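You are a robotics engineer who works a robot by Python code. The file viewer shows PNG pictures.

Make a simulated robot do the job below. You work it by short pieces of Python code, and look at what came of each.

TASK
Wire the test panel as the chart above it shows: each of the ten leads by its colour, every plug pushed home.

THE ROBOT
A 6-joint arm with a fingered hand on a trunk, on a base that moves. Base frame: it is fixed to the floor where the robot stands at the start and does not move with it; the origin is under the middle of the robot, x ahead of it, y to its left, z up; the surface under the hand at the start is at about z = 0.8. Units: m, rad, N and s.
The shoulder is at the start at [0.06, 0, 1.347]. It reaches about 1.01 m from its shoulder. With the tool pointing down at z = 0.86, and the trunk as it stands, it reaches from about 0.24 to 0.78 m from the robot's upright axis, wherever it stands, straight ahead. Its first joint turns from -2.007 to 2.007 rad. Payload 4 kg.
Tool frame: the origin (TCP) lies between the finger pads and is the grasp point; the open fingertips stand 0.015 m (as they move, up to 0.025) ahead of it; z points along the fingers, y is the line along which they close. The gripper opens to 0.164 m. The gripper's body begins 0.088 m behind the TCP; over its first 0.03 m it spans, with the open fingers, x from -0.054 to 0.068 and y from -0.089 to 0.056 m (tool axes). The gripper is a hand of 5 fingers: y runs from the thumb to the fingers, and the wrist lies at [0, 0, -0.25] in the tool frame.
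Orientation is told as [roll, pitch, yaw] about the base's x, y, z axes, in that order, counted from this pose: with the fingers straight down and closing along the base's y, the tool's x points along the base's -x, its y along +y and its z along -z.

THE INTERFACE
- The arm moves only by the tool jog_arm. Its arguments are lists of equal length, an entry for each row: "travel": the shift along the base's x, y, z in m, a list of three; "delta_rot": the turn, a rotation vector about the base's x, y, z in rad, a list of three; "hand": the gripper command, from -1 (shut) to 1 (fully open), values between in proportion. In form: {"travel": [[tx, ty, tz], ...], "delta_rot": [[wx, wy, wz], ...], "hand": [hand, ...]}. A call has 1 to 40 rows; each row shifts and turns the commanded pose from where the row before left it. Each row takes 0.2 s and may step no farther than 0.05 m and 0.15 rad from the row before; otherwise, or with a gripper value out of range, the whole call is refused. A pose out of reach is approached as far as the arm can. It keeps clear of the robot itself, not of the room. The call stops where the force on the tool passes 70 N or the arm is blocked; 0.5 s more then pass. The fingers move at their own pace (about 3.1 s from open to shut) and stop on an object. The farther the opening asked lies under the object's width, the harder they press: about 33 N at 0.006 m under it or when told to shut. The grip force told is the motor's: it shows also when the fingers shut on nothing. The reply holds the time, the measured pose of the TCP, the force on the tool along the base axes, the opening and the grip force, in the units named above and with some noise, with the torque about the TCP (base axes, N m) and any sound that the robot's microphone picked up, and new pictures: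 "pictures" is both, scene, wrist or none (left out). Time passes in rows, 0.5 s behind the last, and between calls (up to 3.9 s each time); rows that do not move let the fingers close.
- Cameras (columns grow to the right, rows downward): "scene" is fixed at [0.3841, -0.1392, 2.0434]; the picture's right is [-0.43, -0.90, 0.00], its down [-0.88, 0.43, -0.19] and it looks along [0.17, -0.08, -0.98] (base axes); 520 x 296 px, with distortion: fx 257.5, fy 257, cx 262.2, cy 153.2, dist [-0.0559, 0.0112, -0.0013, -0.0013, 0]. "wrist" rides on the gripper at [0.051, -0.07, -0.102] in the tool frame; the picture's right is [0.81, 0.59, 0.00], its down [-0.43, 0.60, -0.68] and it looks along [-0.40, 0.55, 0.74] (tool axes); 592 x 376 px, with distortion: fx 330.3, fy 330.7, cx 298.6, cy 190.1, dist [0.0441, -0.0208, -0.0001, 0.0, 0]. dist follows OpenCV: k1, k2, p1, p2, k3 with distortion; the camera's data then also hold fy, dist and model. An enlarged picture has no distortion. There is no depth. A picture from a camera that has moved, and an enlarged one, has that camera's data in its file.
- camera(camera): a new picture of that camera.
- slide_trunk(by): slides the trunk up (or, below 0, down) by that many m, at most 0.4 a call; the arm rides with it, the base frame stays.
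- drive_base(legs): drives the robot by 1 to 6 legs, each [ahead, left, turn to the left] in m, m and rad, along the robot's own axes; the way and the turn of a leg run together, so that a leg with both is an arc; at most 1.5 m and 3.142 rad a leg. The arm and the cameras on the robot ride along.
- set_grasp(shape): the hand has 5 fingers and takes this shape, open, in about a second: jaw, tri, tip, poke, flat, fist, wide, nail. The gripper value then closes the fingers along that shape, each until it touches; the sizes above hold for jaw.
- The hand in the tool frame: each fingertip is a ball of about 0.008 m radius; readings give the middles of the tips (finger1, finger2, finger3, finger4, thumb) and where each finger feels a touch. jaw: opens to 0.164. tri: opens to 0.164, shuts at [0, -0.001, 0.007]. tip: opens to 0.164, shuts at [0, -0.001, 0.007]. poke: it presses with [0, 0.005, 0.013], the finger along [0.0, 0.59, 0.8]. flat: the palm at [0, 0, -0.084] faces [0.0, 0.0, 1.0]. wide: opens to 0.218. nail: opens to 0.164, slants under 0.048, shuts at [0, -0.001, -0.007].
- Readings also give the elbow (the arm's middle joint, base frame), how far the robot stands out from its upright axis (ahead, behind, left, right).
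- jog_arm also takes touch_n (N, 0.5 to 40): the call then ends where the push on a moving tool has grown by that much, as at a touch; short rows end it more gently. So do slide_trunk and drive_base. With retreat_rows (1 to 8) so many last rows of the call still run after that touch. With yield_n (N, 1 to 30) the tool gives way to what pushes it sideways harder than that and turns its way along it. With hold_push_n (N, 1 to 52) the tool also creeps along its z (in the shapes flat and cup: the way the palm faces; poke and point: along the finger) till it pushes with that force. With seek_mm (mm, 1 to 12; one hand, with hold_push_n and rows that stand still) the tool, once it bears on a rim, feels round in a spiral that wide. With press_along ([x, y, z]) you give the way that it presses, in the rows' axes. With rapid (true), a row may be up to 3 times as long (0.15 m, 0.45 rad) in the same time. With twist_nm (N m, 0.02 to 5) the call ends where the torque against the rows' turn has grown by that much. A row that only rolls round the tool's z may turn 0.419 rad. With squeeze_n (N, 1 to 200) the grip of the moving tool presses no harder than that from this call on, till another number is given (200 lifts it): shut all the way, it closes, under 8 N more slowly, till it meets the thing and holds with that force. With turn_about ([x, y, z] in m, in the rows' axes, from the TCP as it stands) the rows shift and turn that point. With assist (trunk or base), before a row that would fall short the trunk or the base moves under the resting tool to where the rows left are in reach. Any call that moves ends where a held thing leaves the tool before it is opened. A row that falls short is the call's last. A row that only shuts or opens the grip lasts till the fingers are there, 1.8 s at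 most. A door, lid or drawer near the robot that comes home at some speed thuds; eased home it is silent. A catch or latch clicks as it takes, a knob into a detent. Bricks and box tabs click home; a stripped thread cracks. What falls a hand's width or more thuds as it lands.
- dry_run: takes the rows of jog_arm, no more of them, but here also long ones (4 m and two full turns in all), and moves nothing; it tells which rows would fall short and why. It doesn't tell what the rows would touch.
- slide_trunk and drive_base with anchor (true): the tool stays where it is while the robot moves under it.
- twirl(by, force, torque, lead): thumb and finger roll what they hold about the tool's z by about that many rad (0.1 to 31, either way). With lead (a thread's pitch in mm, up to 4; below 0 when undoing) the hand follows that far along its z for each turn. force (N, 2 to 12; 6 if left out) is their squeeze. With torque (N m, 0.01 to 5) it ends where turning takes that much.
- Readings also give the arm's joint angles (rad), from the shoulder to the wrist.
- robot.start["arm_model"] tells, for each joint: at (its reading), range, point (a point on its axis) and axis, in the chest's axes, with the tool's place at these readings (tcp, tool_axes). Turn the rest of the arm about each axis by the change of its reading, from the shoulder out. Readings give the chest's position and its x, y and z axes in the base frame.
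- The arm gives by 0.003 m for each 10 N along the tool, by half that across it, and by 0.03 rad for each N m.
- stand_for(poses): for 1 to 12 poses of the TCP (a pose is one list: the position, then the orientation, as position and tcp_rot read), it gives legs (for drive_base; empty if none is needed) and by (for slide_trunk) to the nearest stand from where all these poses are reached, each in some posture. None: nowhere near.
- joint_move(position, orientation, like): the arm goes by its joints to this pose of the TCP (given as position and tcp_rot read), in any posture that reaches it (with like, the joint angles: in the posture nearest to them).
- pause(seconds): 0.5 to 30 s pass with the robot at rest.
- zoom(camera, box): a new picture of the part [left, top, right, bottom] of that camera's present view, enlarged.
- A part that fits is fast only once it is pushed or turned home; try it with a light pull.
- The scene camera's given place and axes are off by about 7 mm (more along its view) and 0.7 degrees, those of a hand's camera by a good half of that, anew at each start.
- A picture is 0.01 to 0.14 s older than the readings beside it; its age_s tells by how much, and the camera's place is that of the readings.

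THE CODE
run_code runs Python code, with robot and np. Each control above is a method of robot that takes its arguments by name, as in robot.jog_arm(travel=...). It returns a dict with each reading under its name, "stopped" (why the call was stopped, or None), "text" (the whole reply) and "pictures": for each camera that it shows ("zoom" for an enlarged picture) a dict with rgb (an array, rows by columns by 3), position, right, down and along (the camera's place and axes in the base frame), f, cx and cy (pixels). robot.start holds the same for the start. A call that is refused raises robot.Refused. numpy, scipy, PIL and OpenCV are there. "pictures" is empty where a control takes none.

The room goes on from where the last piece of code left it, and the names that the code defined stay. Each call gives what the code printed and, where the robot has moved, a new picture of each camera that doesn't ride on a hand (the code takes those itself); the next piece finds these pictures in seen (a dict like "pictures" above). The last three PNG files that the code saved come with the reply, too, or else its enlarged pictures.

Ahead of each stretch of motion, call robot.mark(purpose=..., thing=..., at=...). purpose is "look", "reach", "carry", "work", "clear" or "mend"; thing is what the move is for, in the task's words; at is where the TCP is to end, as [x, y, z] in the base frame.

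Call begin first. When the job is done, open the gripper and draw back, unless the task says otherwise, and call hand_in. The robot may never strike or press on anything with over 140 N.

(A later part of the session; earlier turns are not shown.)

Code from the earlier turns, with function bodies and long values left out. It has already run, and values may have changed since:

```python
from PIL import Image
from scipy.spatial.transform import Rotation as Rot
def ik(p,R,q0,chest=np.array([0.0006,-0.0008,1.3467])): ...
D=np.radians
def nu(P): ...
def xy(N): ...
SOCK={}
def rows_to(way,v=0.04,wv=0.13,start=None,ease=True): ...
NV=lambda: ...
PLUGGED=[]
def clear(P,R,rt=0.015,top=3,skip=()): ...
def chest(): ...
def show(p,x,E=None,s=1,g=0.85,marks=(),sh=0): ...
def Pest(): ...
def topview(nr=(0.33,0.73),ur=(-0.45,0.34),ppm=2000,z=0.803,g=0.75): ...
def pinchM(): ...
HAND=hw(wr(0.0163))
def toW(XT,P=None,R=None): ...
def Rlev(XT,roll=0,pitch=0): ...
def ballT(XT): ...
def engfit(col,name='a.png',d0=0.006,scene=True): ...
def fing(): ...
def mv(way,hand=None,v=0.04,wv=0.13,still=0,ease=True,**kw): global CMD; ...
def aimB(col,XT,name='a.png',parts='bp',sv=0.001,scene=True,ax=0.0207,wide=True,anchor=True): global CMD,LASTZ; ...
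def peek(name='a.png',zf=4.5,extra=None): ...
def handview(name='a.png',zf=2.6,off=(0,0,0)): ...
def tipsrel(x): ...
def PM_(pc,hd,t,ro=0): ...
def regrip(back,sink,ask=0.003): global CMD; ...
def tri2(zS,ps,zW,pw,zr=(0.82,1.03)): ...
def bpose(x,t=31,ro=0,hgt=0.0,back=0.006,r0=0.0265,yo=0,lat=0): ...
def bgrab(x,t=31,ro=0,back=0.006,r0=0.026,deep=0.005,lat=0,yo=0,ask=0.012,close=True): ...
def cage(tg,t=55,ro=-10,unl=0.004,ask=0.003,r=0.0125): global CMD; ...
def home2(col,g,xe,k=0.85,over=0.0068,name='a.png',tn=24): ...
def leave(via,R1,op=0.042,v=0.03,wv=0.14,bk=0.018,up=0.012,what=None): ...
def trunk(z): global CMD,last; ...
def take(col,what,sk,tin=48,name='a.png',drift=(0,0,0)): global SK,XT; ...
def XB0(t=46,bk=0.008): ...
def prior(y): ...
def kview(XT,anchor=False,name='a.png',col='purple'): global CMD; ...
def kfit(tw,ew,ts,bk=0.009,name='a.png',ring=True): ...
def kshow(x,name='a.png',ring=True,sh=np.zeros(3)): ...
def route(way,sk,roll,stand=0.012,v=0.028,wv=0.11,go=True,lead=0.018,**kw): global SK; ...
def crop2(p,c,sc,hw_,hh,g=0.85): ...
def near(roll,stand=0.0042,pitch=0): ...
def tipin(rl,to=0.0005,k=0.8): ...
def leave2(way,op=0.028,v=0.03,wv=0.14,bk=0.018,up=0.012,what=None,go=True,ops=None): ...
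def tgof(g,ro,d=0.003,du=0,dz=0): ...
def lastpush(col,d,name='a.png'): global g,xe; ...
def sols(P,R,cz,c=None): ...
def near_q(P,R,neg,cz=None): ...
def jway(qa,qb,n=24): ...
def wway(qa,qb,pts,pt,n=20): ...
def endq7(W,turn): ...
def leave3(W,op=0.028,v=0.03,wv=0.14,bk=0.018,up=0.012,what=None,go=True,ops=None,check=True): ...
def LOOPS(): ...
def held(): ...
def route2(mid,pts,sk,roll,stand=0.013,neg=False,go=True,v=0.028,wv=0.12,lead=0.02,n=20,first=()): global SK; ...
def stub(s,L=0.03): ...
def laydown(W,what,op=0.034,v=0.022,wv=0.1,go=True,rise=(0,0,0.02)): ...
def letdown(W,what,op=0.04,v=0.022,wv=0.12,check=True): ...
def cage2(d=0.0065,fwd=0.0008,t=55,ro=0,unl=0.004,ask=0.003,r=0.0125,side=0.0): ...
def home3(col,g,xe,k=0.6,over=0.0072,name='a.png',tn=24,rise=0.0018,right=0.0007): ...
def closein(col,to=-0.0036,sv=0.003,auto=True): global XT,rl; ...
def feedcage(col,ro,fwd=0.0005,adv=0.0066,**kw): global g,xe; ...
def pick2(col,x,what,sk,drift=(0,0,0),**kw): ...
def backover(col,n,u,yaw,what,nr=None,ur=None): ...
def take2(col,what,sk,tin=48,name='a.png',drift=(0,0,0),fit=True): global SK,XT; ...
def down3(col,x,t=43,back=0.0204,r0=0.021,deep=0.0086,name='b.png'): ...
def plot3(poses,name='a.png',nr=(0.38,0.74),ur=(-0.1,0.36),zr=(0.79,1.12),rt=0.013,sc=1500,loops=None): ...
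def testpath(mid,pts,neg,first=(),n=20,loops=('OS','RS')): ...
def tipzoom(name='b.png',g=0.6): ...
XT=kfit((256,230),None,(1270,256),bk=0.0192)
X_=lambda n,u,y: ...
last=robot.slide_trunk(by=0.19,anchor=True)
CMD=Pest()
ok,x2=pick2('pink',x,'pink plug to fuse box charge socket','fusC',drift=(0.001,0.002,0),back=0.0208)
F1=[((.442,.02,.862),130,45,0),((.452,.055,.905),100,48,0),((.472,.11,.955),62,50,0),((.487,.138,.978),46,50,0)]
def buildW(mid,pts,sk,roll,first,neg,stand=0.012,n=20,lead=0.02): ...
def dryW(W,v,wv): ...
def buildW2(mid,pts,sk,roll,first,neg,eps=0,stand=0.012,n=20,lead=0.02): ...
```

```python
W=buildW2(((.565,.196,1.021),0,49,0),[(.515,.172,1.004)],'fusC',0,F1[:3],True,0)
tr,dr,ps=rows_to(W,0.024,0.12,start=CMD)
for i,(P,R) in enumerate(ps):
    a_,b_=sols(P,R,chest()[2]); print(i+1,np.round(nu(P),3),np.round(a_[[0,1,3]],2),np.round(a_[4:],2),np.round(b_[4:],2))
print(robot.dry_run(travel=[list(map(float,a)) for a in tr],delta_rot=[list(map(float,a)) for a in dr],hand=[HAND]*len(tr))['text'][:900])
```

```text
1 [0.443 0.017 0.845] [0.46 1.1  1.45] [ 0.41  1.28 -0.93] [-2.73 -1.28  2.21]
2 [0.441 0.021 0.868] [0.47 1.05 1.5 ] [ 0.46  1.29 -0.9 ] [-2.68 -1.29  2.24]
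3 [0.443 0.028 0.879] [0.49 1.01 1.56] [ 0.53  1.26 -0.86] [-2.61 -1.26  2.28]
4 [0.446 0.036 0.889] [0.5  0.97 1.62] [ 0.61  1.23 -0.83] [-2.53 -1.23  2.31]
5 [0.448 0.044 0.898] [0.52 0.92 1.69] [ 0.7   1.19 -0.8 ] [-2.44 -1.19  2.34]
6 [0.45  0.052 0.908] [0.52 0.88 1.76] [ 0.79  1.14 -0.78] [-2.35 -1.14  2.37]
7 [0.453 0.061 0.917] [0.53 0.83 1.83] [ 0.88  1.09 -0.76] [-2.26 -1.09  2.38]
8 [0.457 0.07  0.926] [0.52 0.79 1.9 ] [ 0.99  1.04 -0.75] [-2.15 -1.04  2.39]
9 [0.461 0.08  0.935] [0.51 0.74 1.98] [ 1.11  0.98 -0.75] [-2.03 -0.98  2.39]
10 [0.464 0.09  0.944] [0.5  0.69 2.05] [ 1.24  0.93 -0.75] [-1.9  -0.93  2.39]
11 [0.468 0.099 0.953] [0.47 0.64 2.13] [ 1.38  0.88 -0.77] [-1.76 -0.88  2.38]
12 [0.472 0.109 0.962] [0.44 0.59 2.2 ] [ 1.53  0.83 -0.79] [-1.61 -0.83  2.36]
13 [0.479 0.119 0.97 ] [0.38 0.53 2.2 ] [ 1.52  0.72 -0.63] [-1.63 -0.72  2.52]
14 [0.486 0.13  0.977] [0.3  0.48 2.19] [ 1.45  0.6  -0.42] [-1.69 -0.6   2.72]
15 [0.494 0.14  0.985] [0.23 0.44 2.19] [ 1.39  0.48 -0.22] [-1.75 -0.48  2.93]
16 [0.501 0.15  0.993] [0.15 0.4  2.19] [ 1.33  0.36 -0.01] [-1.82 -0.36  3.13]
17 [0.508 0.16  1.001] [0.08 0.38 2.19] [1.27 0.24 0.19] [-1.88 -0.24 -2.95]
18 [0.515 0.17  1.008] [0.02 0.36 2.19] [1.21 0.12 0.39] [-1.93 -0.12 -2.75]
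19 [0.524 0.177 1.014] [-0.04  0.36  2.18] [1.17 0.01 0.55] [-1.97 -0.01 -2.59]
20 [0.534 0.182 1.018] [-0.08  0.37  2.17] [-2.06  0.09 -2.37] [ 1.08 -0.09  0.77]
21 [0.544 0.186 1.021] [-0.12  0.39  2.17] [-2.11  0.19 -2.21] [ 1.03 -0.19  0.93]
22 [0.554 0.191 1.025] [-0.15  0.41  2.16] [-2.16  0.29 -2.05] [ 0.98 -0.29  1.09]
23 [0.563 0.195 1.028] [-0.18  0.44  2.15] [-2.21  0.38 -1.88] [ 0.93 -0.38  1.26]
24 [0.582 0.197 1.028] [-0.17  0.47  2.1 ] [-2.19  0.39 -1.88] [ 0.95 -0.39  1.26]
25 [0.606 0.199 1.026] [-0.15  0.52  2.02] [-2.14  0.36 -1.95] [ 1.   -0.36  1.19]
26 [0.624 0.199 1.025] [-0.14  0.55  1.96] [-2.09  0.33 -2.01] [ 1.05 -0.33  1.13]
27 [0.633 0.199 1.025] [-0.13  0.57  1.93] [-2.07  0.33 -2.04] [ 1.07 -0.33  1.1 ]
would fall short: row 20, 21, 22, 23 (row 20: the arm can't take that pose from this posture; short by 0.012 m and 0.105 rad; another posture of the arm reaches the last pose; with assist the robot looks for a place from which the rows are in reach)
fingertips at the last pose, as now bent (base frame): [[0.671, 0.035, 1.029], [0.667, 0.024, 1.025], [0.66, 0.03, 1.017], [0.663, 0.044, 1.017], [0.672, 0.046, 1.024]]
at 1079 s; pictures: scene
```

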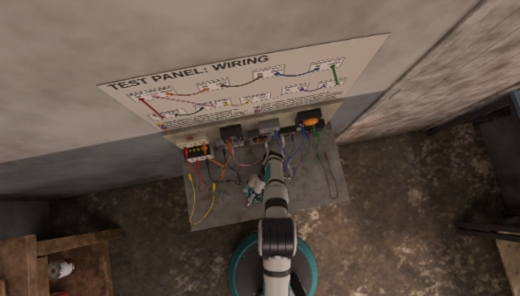

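```python
def minq6(W,v,wv,start=None):
    ps=rows_to(W,v,wv,start=start or CMD)[2]; c=chest(); out=[]; q=np.array(last['joint angles'])
    return min(abs(sols(P,R,c[2])[0][5]) for P,R in ps),len(ps)
res=[(minq6(W,v,wv),v,wv) for v in (0.022,0.024,0.026) for wv in (0.11,0.12,0.13,0.14)]
res.sort(reverse=True); print([(round(a[0],3),a[1],v,wv) for a,v,wv in res])
print(dryW(W,res[0][1],res[0][2]))
```

```text
[(np.float64(0.04), 29, 0.022, 0.11), (np.float64(0.036), 25, 0.026, 0.13), (np.float64(0.034), 24, 0.024, 0.14), (np.float64(0.034), 25, 0.022, 0.14), (np.float64(0.03), 26, 0.024, 0.13), (np.float64(0.03), 28, 0.022, 0.12), (np.float64(0.027), 27, 0.026, 0.12), (np.float64(0.026), 29, 0.024, 0.11), (np.float64(0.019), 24, 0.026, 0.14), (np.float64(0.014), 26, 0.022, 0.13), (np.float64(0.014), 27, 0.024, 0.12), (np.float64(0.013), 29, 0.026, 0.11)]
(29, 'would fall short: row 21, 22, 23, 24, 25 (row 21: the arm ca', -16)
at 1081 s; pictures: scene
```

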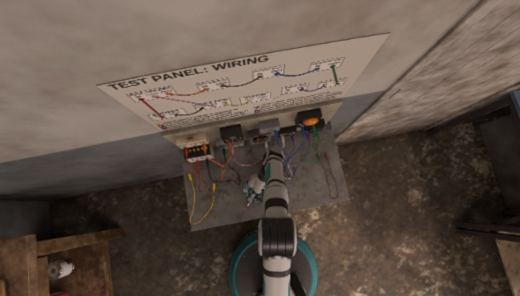

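```python
good=[]
for eps in (-0.012,0.0,0.012):
    W=buildW2(((.565,.196,1.021),0,49,0),[(.515,.172,1.004)],'fusC',0,F1[:3],True,eps)
    for v,wv in ((0.026,0.13),(0.024,0.14),(0.026,0.148)):
        r=dryW(W,v,wv); print(eps,v,wv,r)
        if r[1].startswith('every'): good.append((eps,v,wv))
    if good: break
print(good)
```

```text
-0.012 0.026 0.13 (25, 'every row is in reach', -17)
-0.012 0.024 0.14 (24, 'every row is in reach', -17)
-0.012 0.026 0.148 (23, "would fall short: row 17 (row 17: the arm can't take that po", -17)
[(-0.012, 0.026, 0.13), (-0.012, 0.024, 0.14)]
at 1083 s; pictures: scene
```

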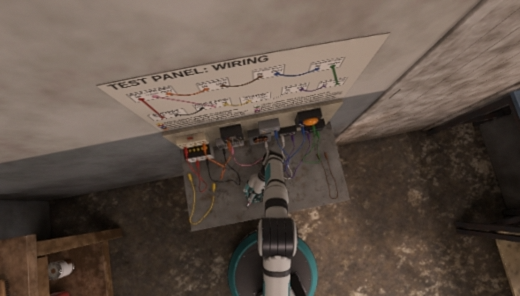

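```python
SK='fusC'
W=buildW2(((.565,.196,1.021),0,49,0),[(.515,.172,1.004)],'fusC',0,F1[:3],True,-0.012,stand=0.026,lead=0.012)
for v,wv in ((0.026,0.13),(0.024,0.14),(0.025,0.135),(0.024,0.13)):
    r=dryW(W,v,wv); print(r)
    if r[1].startswith('every'): break
mv(W,v=v,wv=wv); fing(); print(last['joint angles'],held())
XT,rl=aimB('pink',XT); Image.fromarray(topview()).save('b.png')
```

```text
(25, 'every row is in reach', -17)
t 1091.4 nu [0.6189 0.2019 1.026 ] err [0.3 2.5 0.5] F [-0.2 -0.9  0.1] stop None []
r [ 6.6 11.2 11.1 12.3  9.1] z [7.6 8.2 5.6 5.6 7.2] pair gap 14.9 w 0.0001 g 8.0 touch(fwd,left,up) 
NO HOLD
[-0.145, 0.543, 0.0, 1.977, 1.018, -0.349, 1.168] False
cands [(np.float64(52.0), [1.0, 14.2]), (np.float64(52.0), [0.9, 13.9]), (np.float64(51.9), [0.9, 13.9]), (np.float64(51.9), [0.9, 13.8]), (np.float64(51.7), [0.9, 13.8])]
ring [-1.1 -3.4  0.5] 54 scene [-0.3  0.1 -0.1] 0.91 | ball rel [-23.7   4.2   4.3] yaw 0.9 pitch 14.9 pinch [-22.5   0.5   6.7] [49, 55] 0.26 [0.1 0.2 0.3 0.4 0.8] sh [ 0.2 -0.3 -0. ]
at 1092 s; pictures: scene, a.png, b.png
```

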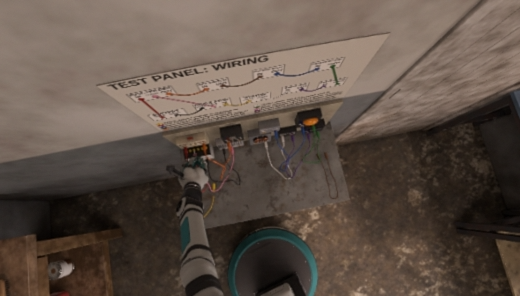

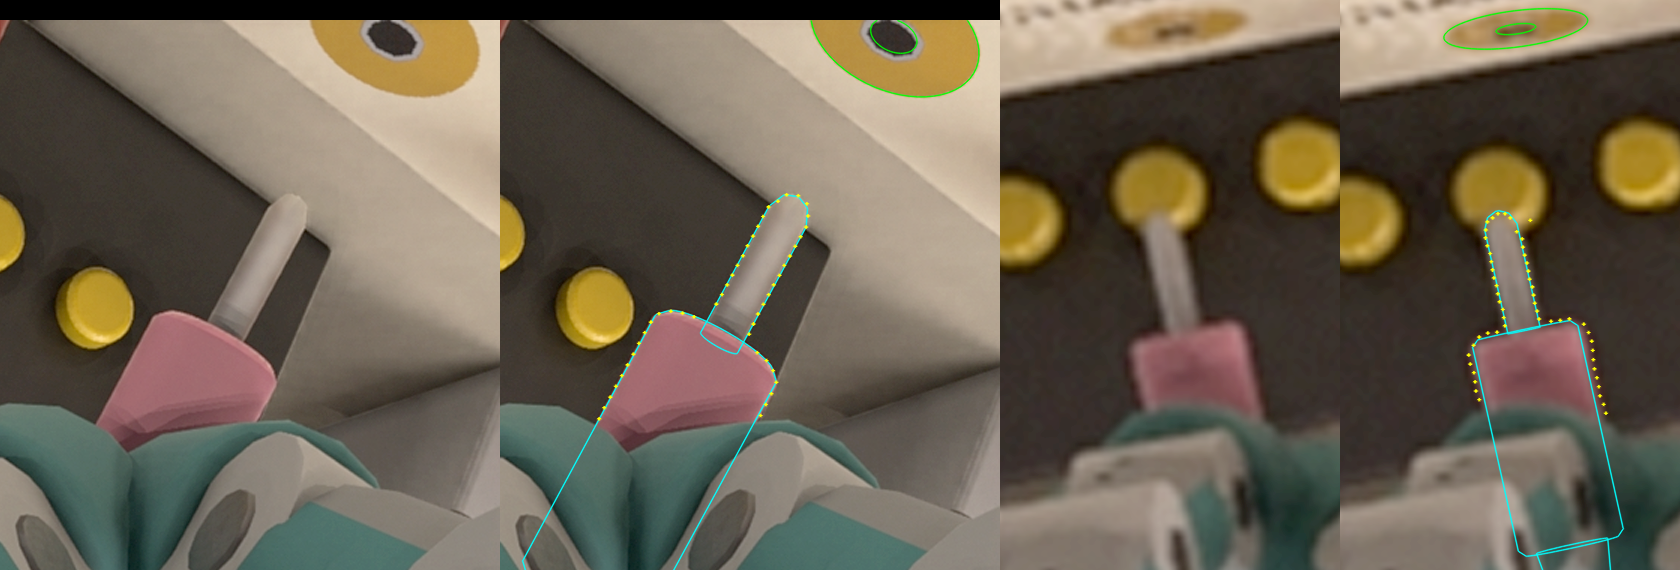

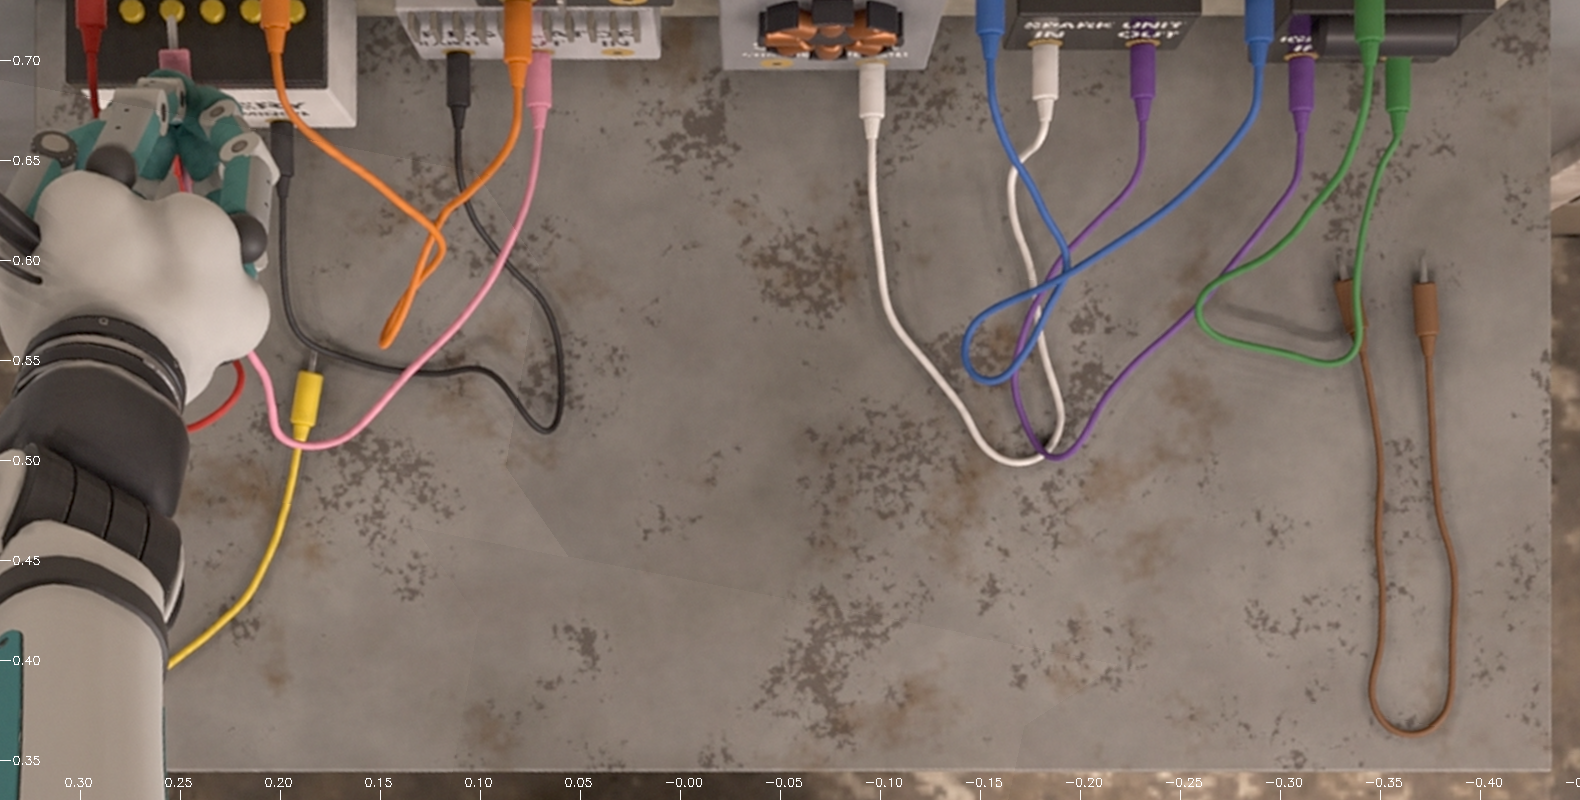

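```python
Ri=Rlev(XT,0,D(12)); P=SOCK[SK]-NV()*0.0042-Ri@ballT(XT); print(clear(P,Ri,0.012,3),clear(P+xy([0.012,0,0.009]),Ri,0.012,3))
robot.mark(purpose='work',thing='push the pink plug into the fuse box',at=(CMD[0]+NV()*0.04).tolist())
near(0,0.0042,12); XT,rl=aimB('pink',XT,'a.png',sv=0.004,wide=False); print('t_in',np.degrees(np.arcsin(XT[5]))); tipzoom('b.png')
```

```text
[(7.1, 'plug_fusI', 'f5.0'), (7.7, 'plug_fusO', 'f2.0'), (25.4, 'fus', 'f1.1')] [(10.6, 'plug_fusI', 'f5.0'), (10.8, 'plug_fusO', 'f2.0'), (13.4, 'fus', 'f1.1')]
t 1093.9 nu [0.6388 0.1975 1.0225] err [-0.9 -2.8 -0.7] F [ 0.1 -0.1 -0.2] stop None []
r [ 6.6 11.2 12.1 12.3  9.1] z [7.6 8.2 5.8 5.6 7.2] pair gap 15.3 w 0.0001 g 8.0 touch(fwd,left,up) 
cands [(np.float64(47.3), [-0.9, 10.9])]
ring [-0.6 -0.3 -0.2] 86 scene [-0.3  0.1 -0.1] 0.92 | ball rel [-3.6 -1.4 -0.2] yaw -0.0 pitch 14.3 pinch [-22.9   0.9   8.4] [50, 51] 0.25 [0.2 0.2 0.4 0.4 1.2] sh [ 0.1 -0.2 -0. ]
t_in 31.040349021445884
at 1094 s; pictures: scene, a.png, b.png
```

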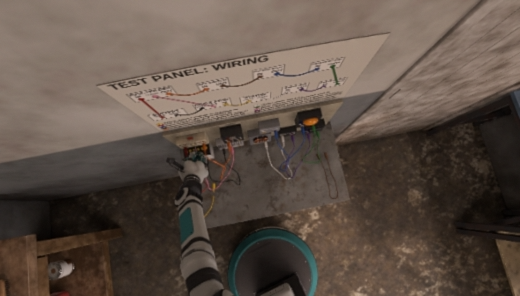

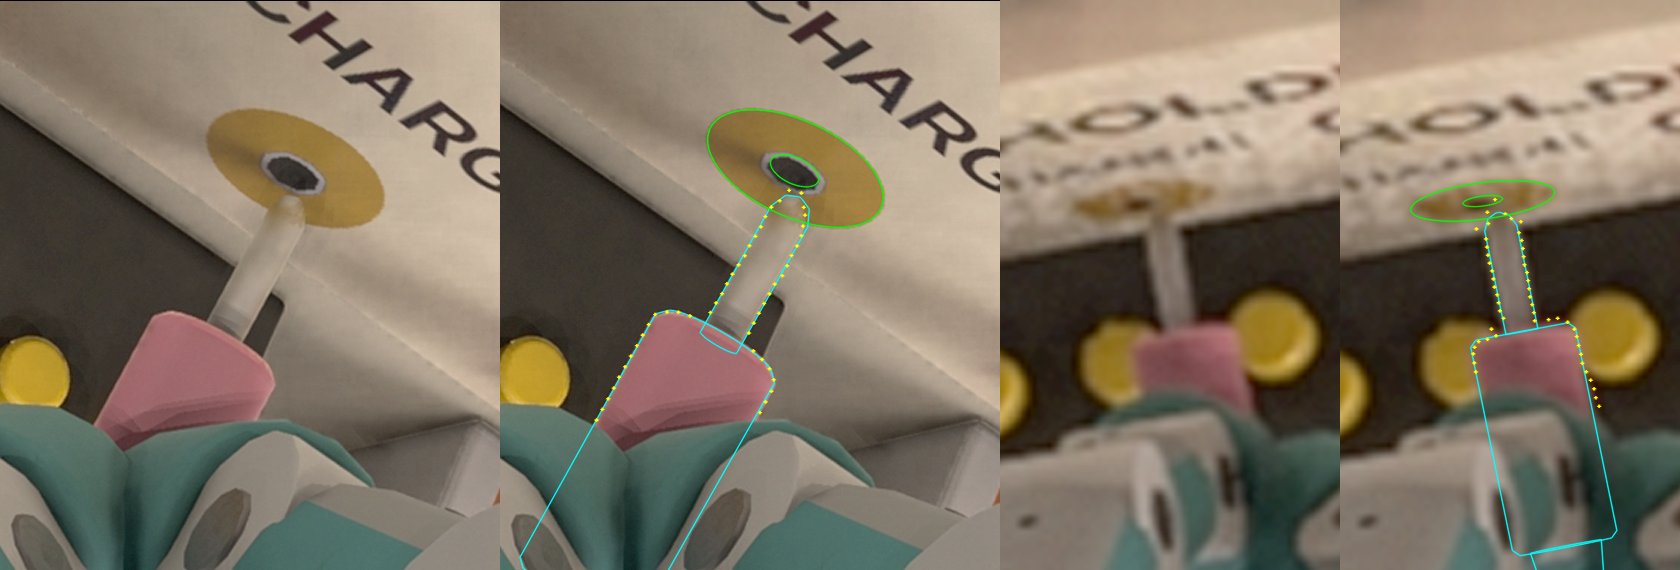

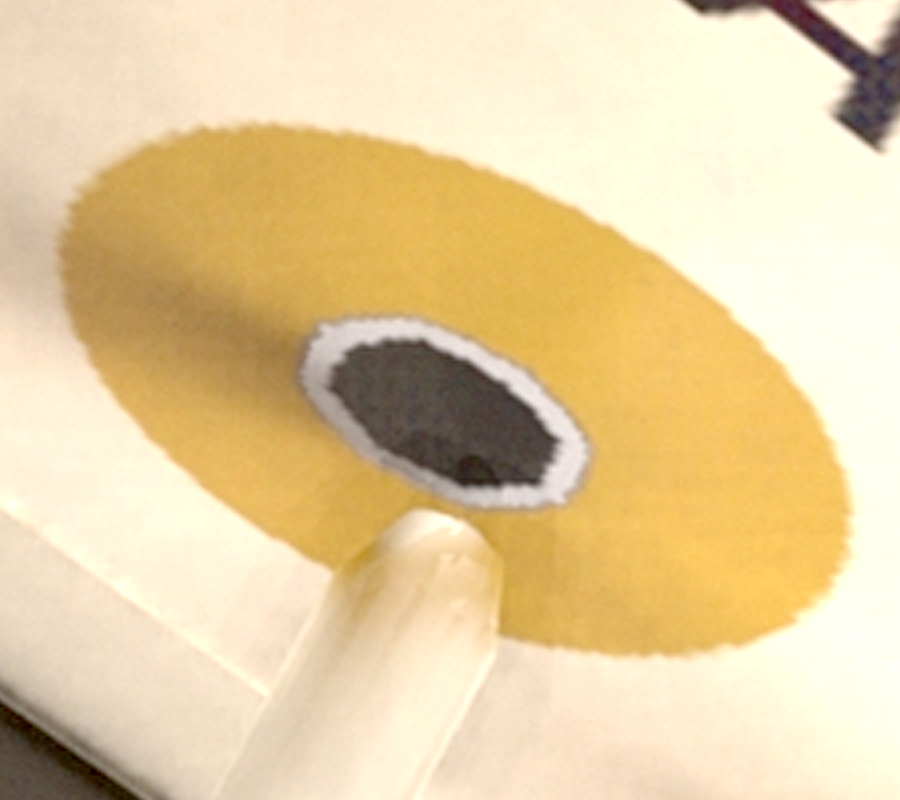

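```python
handview('a.png',zf=2.4,off=(0,0,0)); x=toW(XT); tipsrel(x)
p=robot.camera(camera='wrist')['pictures']['wrist']; im=show(p,x,None,2.5,0.7); Image.fromarray(im).save('b.png')
```

```text
1 [-9.6 -3.4 14.7] z 1021.6
2 [-14.2 -12.4  11.3] z 1017.2
3 [-24.1  -8.8   8.1] z 1011.7
4 [-24.1   6.5   8.1] z 1011.7
5 [-13.6   7.6  12.6] z 1018.7
at 1094 s; pictures: a.png, b.png
```

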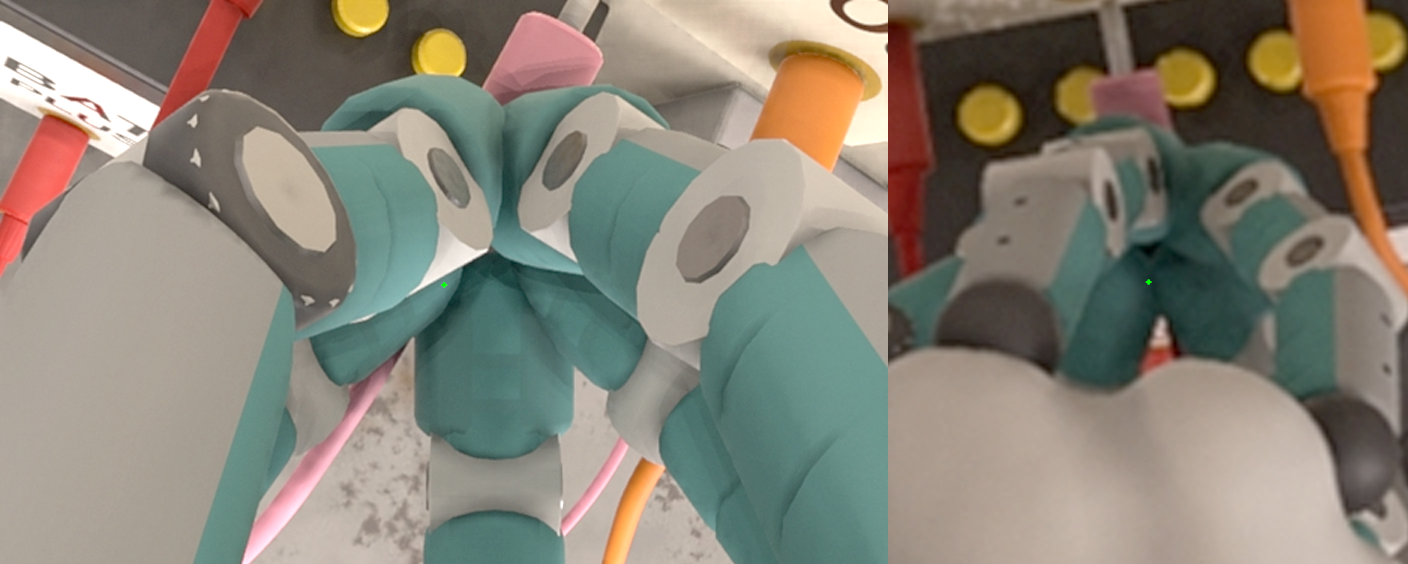

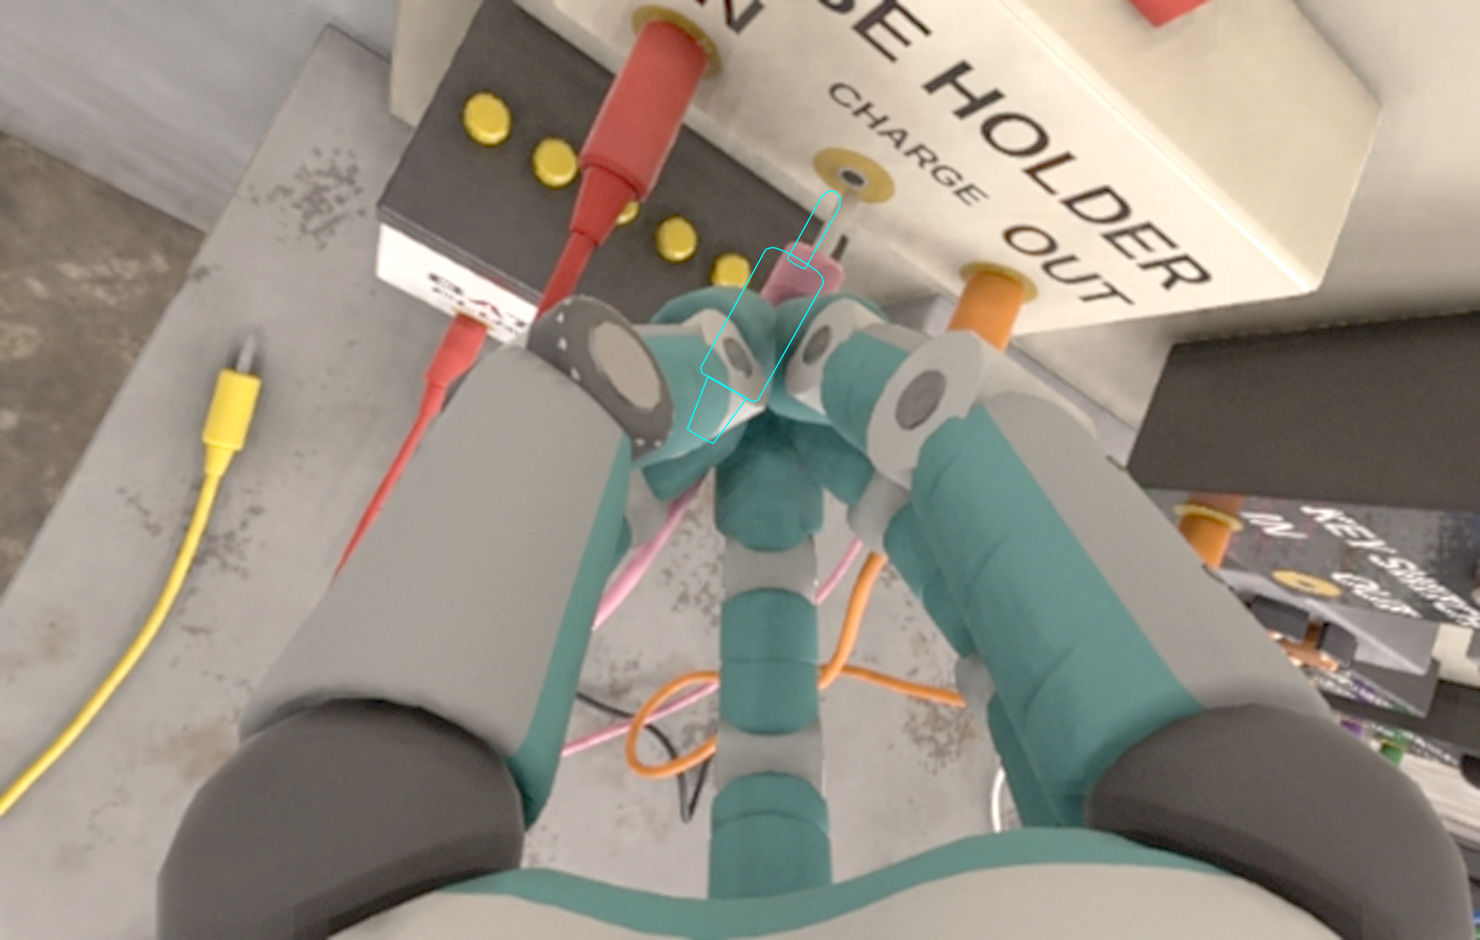

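```python
rl=np.array([-0.0036,-0.0012,-0.0003]); tipin(rl,k=0.95,to=0.0006); peek('a.png'); tipzoom('b.png'); print(np.round(nu(Pest()[0]+CMD[1]@pinchM()-SOCK[SK])*1000,1))
```

```text
t 1095.2 nu [0.6431 0.197  1.0228] err [-1.1 -3.7 -0.6] F [-1.3 -0.  -0.1] stop None []
r [ 6.6 11.2 11.8 12.3  9.1] z [7.6 8.2 5.4 5.6 7.2] pair gap 15.7 w 0.0001 g 7.8 touch(fwd,left,up) 
[-48.3  -3.2  -3.6]
at 1095 s; pictures: scene, a.png, b.png
```

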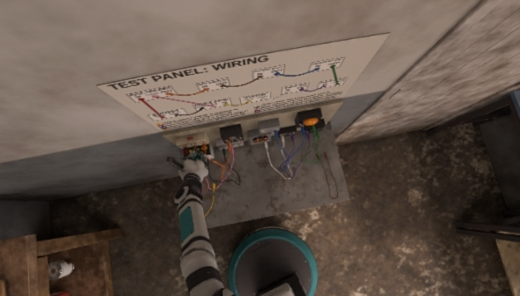

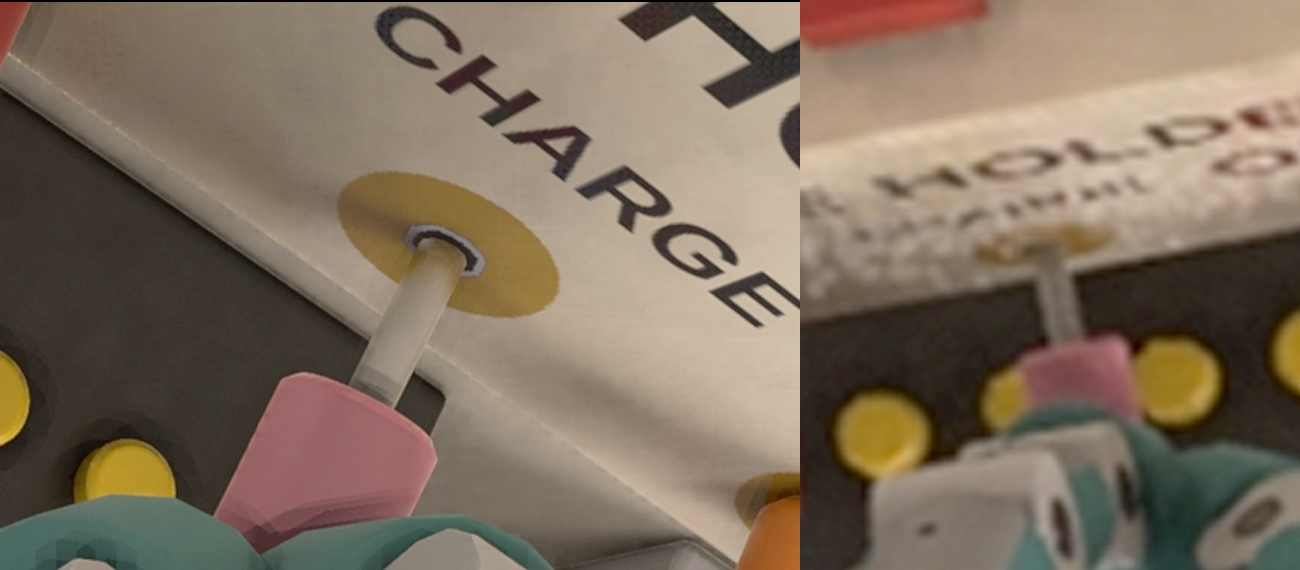

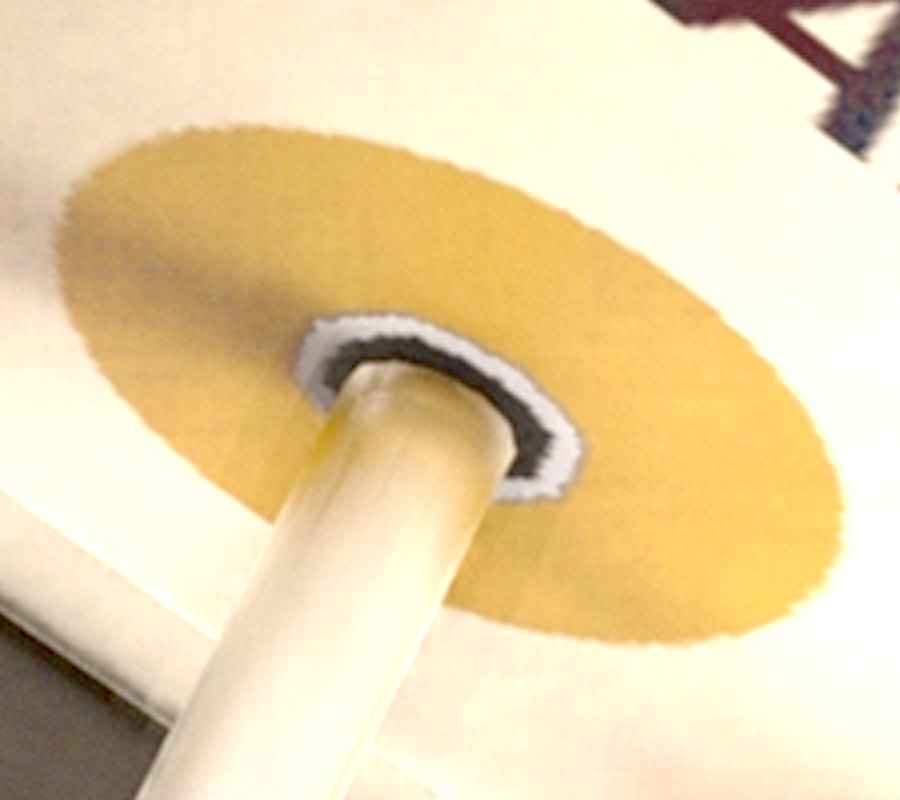

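```python
mv([(CMD[0]+xy([0.0009,0.0002,0.006]),CMD[1])],v=0.0016,ease=False); fing(); print(last['ft_torque'])
g,xe=engfit('pink','a.png',0.0112); tipsrel(xe)
```

```text
t 1096.5 nu [0.6432 0.1973 1.0287] err [-1.5 -2.1 -0.4] F [-1.5 -0.6 -0.8] stop None []
r [ 6.6 11.2 12.5 12.3  9.1] z [7.6 8.2 6.1 5.6 7.2] pair gap 15.1 w 0.0001 g 8.1 touch(fwd,left,up) 
[0.04, 0.08, 0.03]
gap 10.6 yaw 1.3 pitch 5.9 pinch rel [-47.3  -0.4   1.4] ring [-1.2 -2.2  0.2] 78 [22, 21] [0.2 0.2 0.5 0.7 1.5]
1 [-11.5  -4.1  15.5] z 1027.9
2 [-15.8 -13.1  11.6] z 1023.5
3 [-25.2  -9.1   6.4] z 1017.3
4 [-24.7   6.    7. ] z 1018.0
5 [-14.8   6.9  12.9] z 1024.9
at 1096 s; pictures: scene, a.png
```

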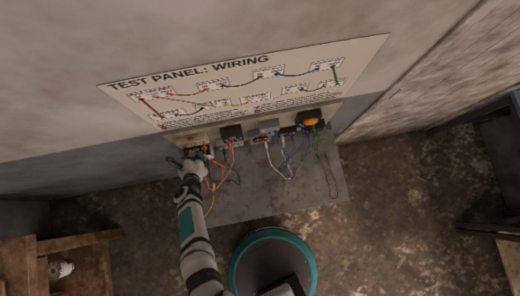

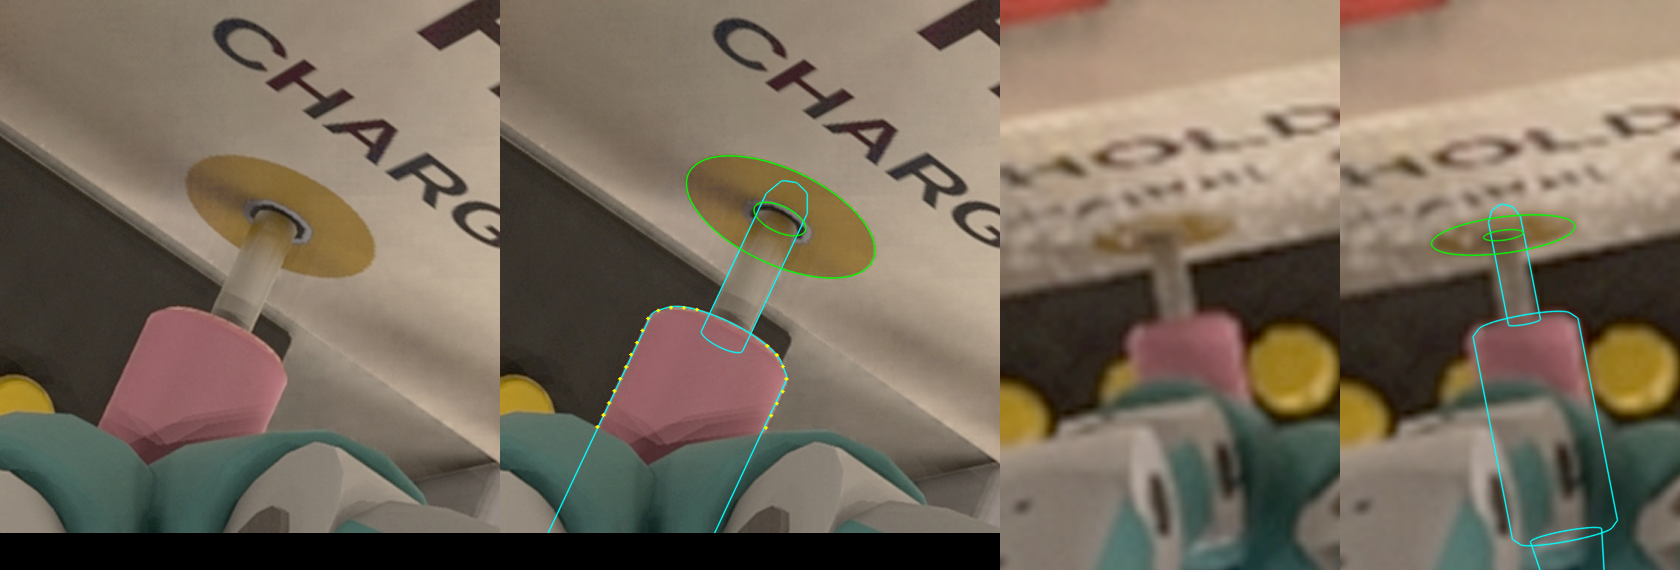

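```python
mv([(CMD[0]+xy([0.0012,0.0005,0.0028]),CMD[1]),(CMD[0]+xy([0.005,0.0007,0.0036]),CMD[1])],v=0.0016,ease=False); fing(); print(last['ft_torque'])
g,xe=engfit('pink','a.png',0.009); tipsrel(xe)
```

```text
t 1097.7 nu [0.6484 0.1982 1.0323] err [-0.6 -1.  -0.3] F [-4.6  0.3  0.6] stop None []
r [ 6.6 11.3 12.5 11.8  9.1] z [7.6 8.3 6.1 5.6 7.2] pair gap 14.7 w 0.0001 g 8.4 touch(fwd,left,up) 
[0.0, 0.11, 0.0]
gap 6.0 yaw 1.1 pitch 4.5 pinch rel [-42.6   0.1   4.8] ring [-0.5 -2.   0.5] 59 [20, 21] [0.2 0.2 0.5 0.8 1.7]
1 [-11.   -3.5  17.8] z 1031.4
2 [-14.9 -12.5  13.8] z 1027.1
3 [-24.4  -8.5   8.3] z 1020.9
4 [-23.7   6.2   9.1] z 1021.7
5 [-14.3   7.6  15.1] z 1028.5
at 1098 s; pictures: scene, a.png
```

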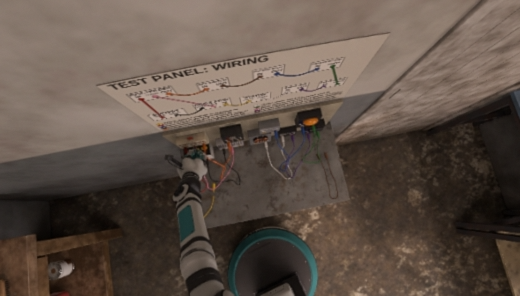

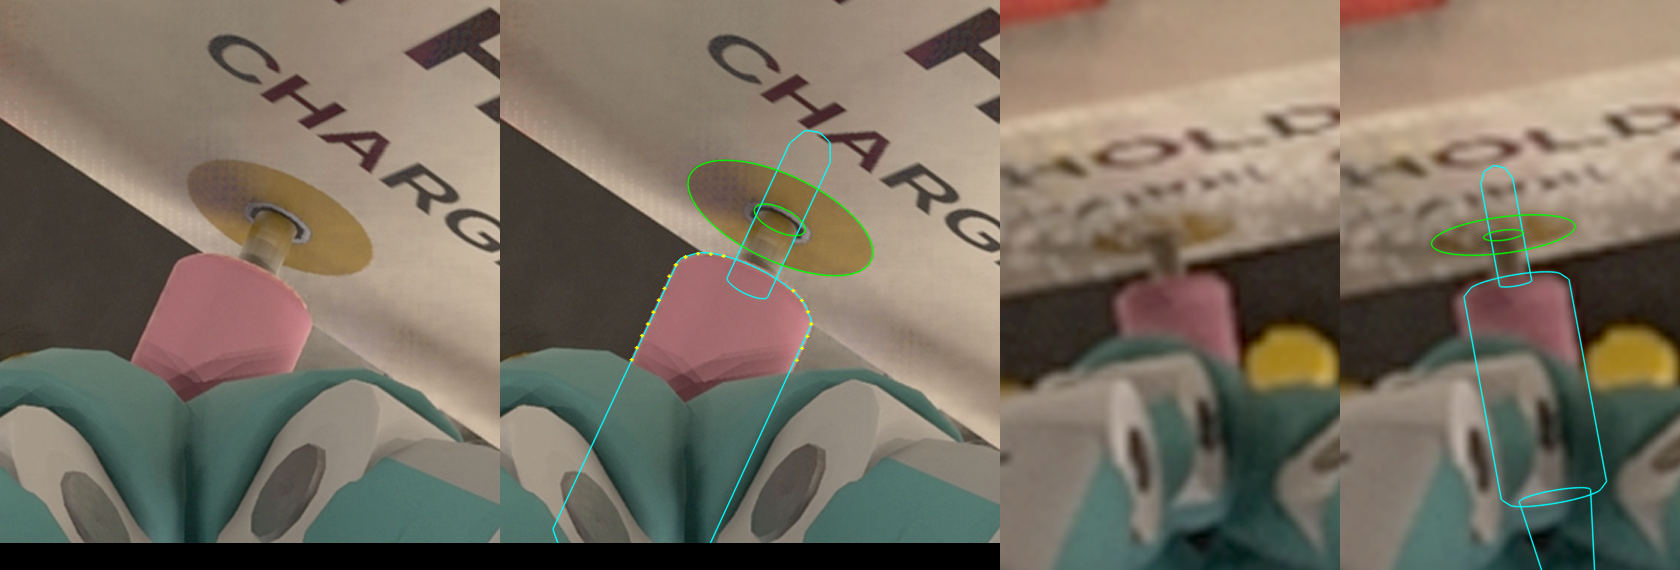

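```python
ok=cage2(d=0.0112,fwd=0.0038,ro=0,side=-0.0005,unl=0.002); g,xe=engfit('pink','a.png',0.006)
```

```text
clear [(-0.2, 'plug_fusO', 'f2.0'), (3.1, 'plug_fusI', 'f5.0')] [('BS', 274.1), ('OS', 7.0), ('GS', 423.8), ('VS', 379.3), ('RS', 5.9)]
t 1101.0 nu [0.65   0.1953 1.0232] F [-1.   0.1  1.3] stop None []
r [11.4  8.3  8.7 14.5 12.7] z [6.7 8.3 7.6 6.8 6.1] pair gap 15.8 w 0.0063 g 7.8 touch(fwd,left,up) 1:[15.4  0.7  9.1] 2:[ 8.3 -5.1  6.4] 3:[ 2.5 -4.2  3.7] 4:[0.2 2.7 2.7] 5:[8.6 5.9 7.1]
gap 6.2 yaw 2.3 pitch 1.2 pinch rel [-37.4  -0.6  -4.6] ring [-0.8 -2.3  0.4] 71 [13, 16] [0.2 0.3 0.6 1.1 1.9]
at 1101 s; pictures: scene, a.png
```

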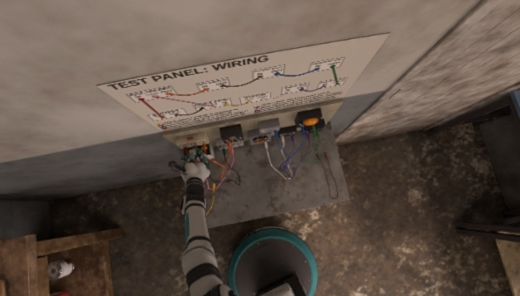

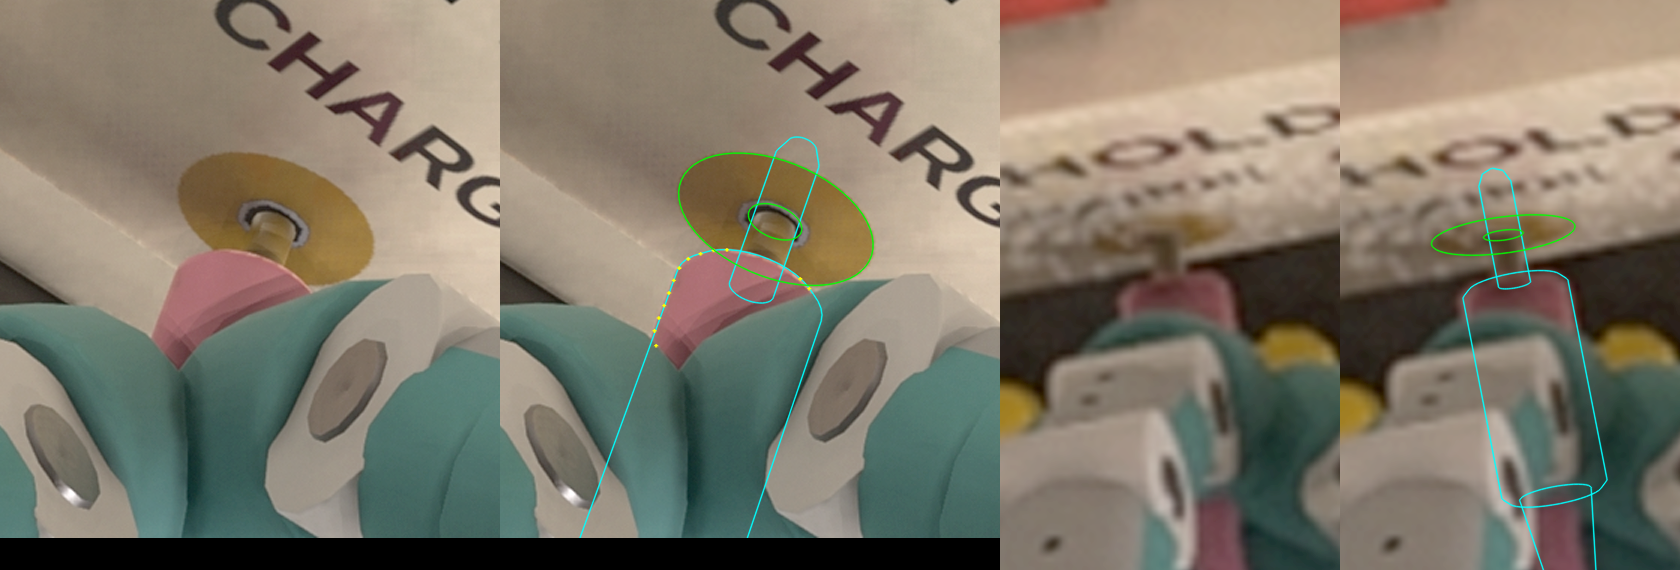

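```python
sn,g,xe=home3('pink',g,xe,over=0.0068,right=0.0002); print(sn,PLUGGED); Image.fromarray(topview()).save('b.png')
```

```text
t 1102.3 nu [0.6569 0.1977 1.0247] err [-6.   1.6 -0.8] F [-11.4  -1.6   3. ] stop None ['heard: snap']
r [10.1 10.  11.2 14.  12.5] z [7.7 7.6 7.3 8.  5.7] pair gap 14.8 w 0.0064 g 7.9 touch(fwd,left,up) 1:[15.6  1.1  8.7] 2:[ 7.5 -3.8  7.4] 3:[ 3.7 -3.   4.7] 4:[1.2 4.1 4.1] 5:[10.   5.9  8.6]
t 1103.1 nu [0.6556 0.1967 1.0246] err [ 1.8  0.6 -1.3] F [ 5.   0.2 -1.4] stop None []
r [10.1  8.7  9.9 12.6 12.5] z [7.7 7.9 7.5 6.7 5.7] pair gap 13.9 w 0.0065 g 8.1 touch(fwd,left,up) 1:[12.2  1.7 10. ] 2:[ 8.2 -5.3  7.2] 3:[ 2.8 -2.2  2.9] 4:[1.2 4.4 2.3] 5:[7.9 6.8 7.4]
gap -0.1 yaw 1.5 pitch -0.5 pinch rel [-31.6  -1.   -3.1] ring [-1.2 -2.2  0.1] 19 [13, 15] [0.2 0.3 0.5 1.5 2.3]
True ['coilE', 'spaI', 'lampI', 'flaO', 'keyI', 'fusO', 'staP', 'spaO', 'lampE', 'regE', 'bat+', 'fusI', 'coilI', 'bat-', 'regO', 'fusC']
at 1103 s; pictures: scene, a.png, b.png
```

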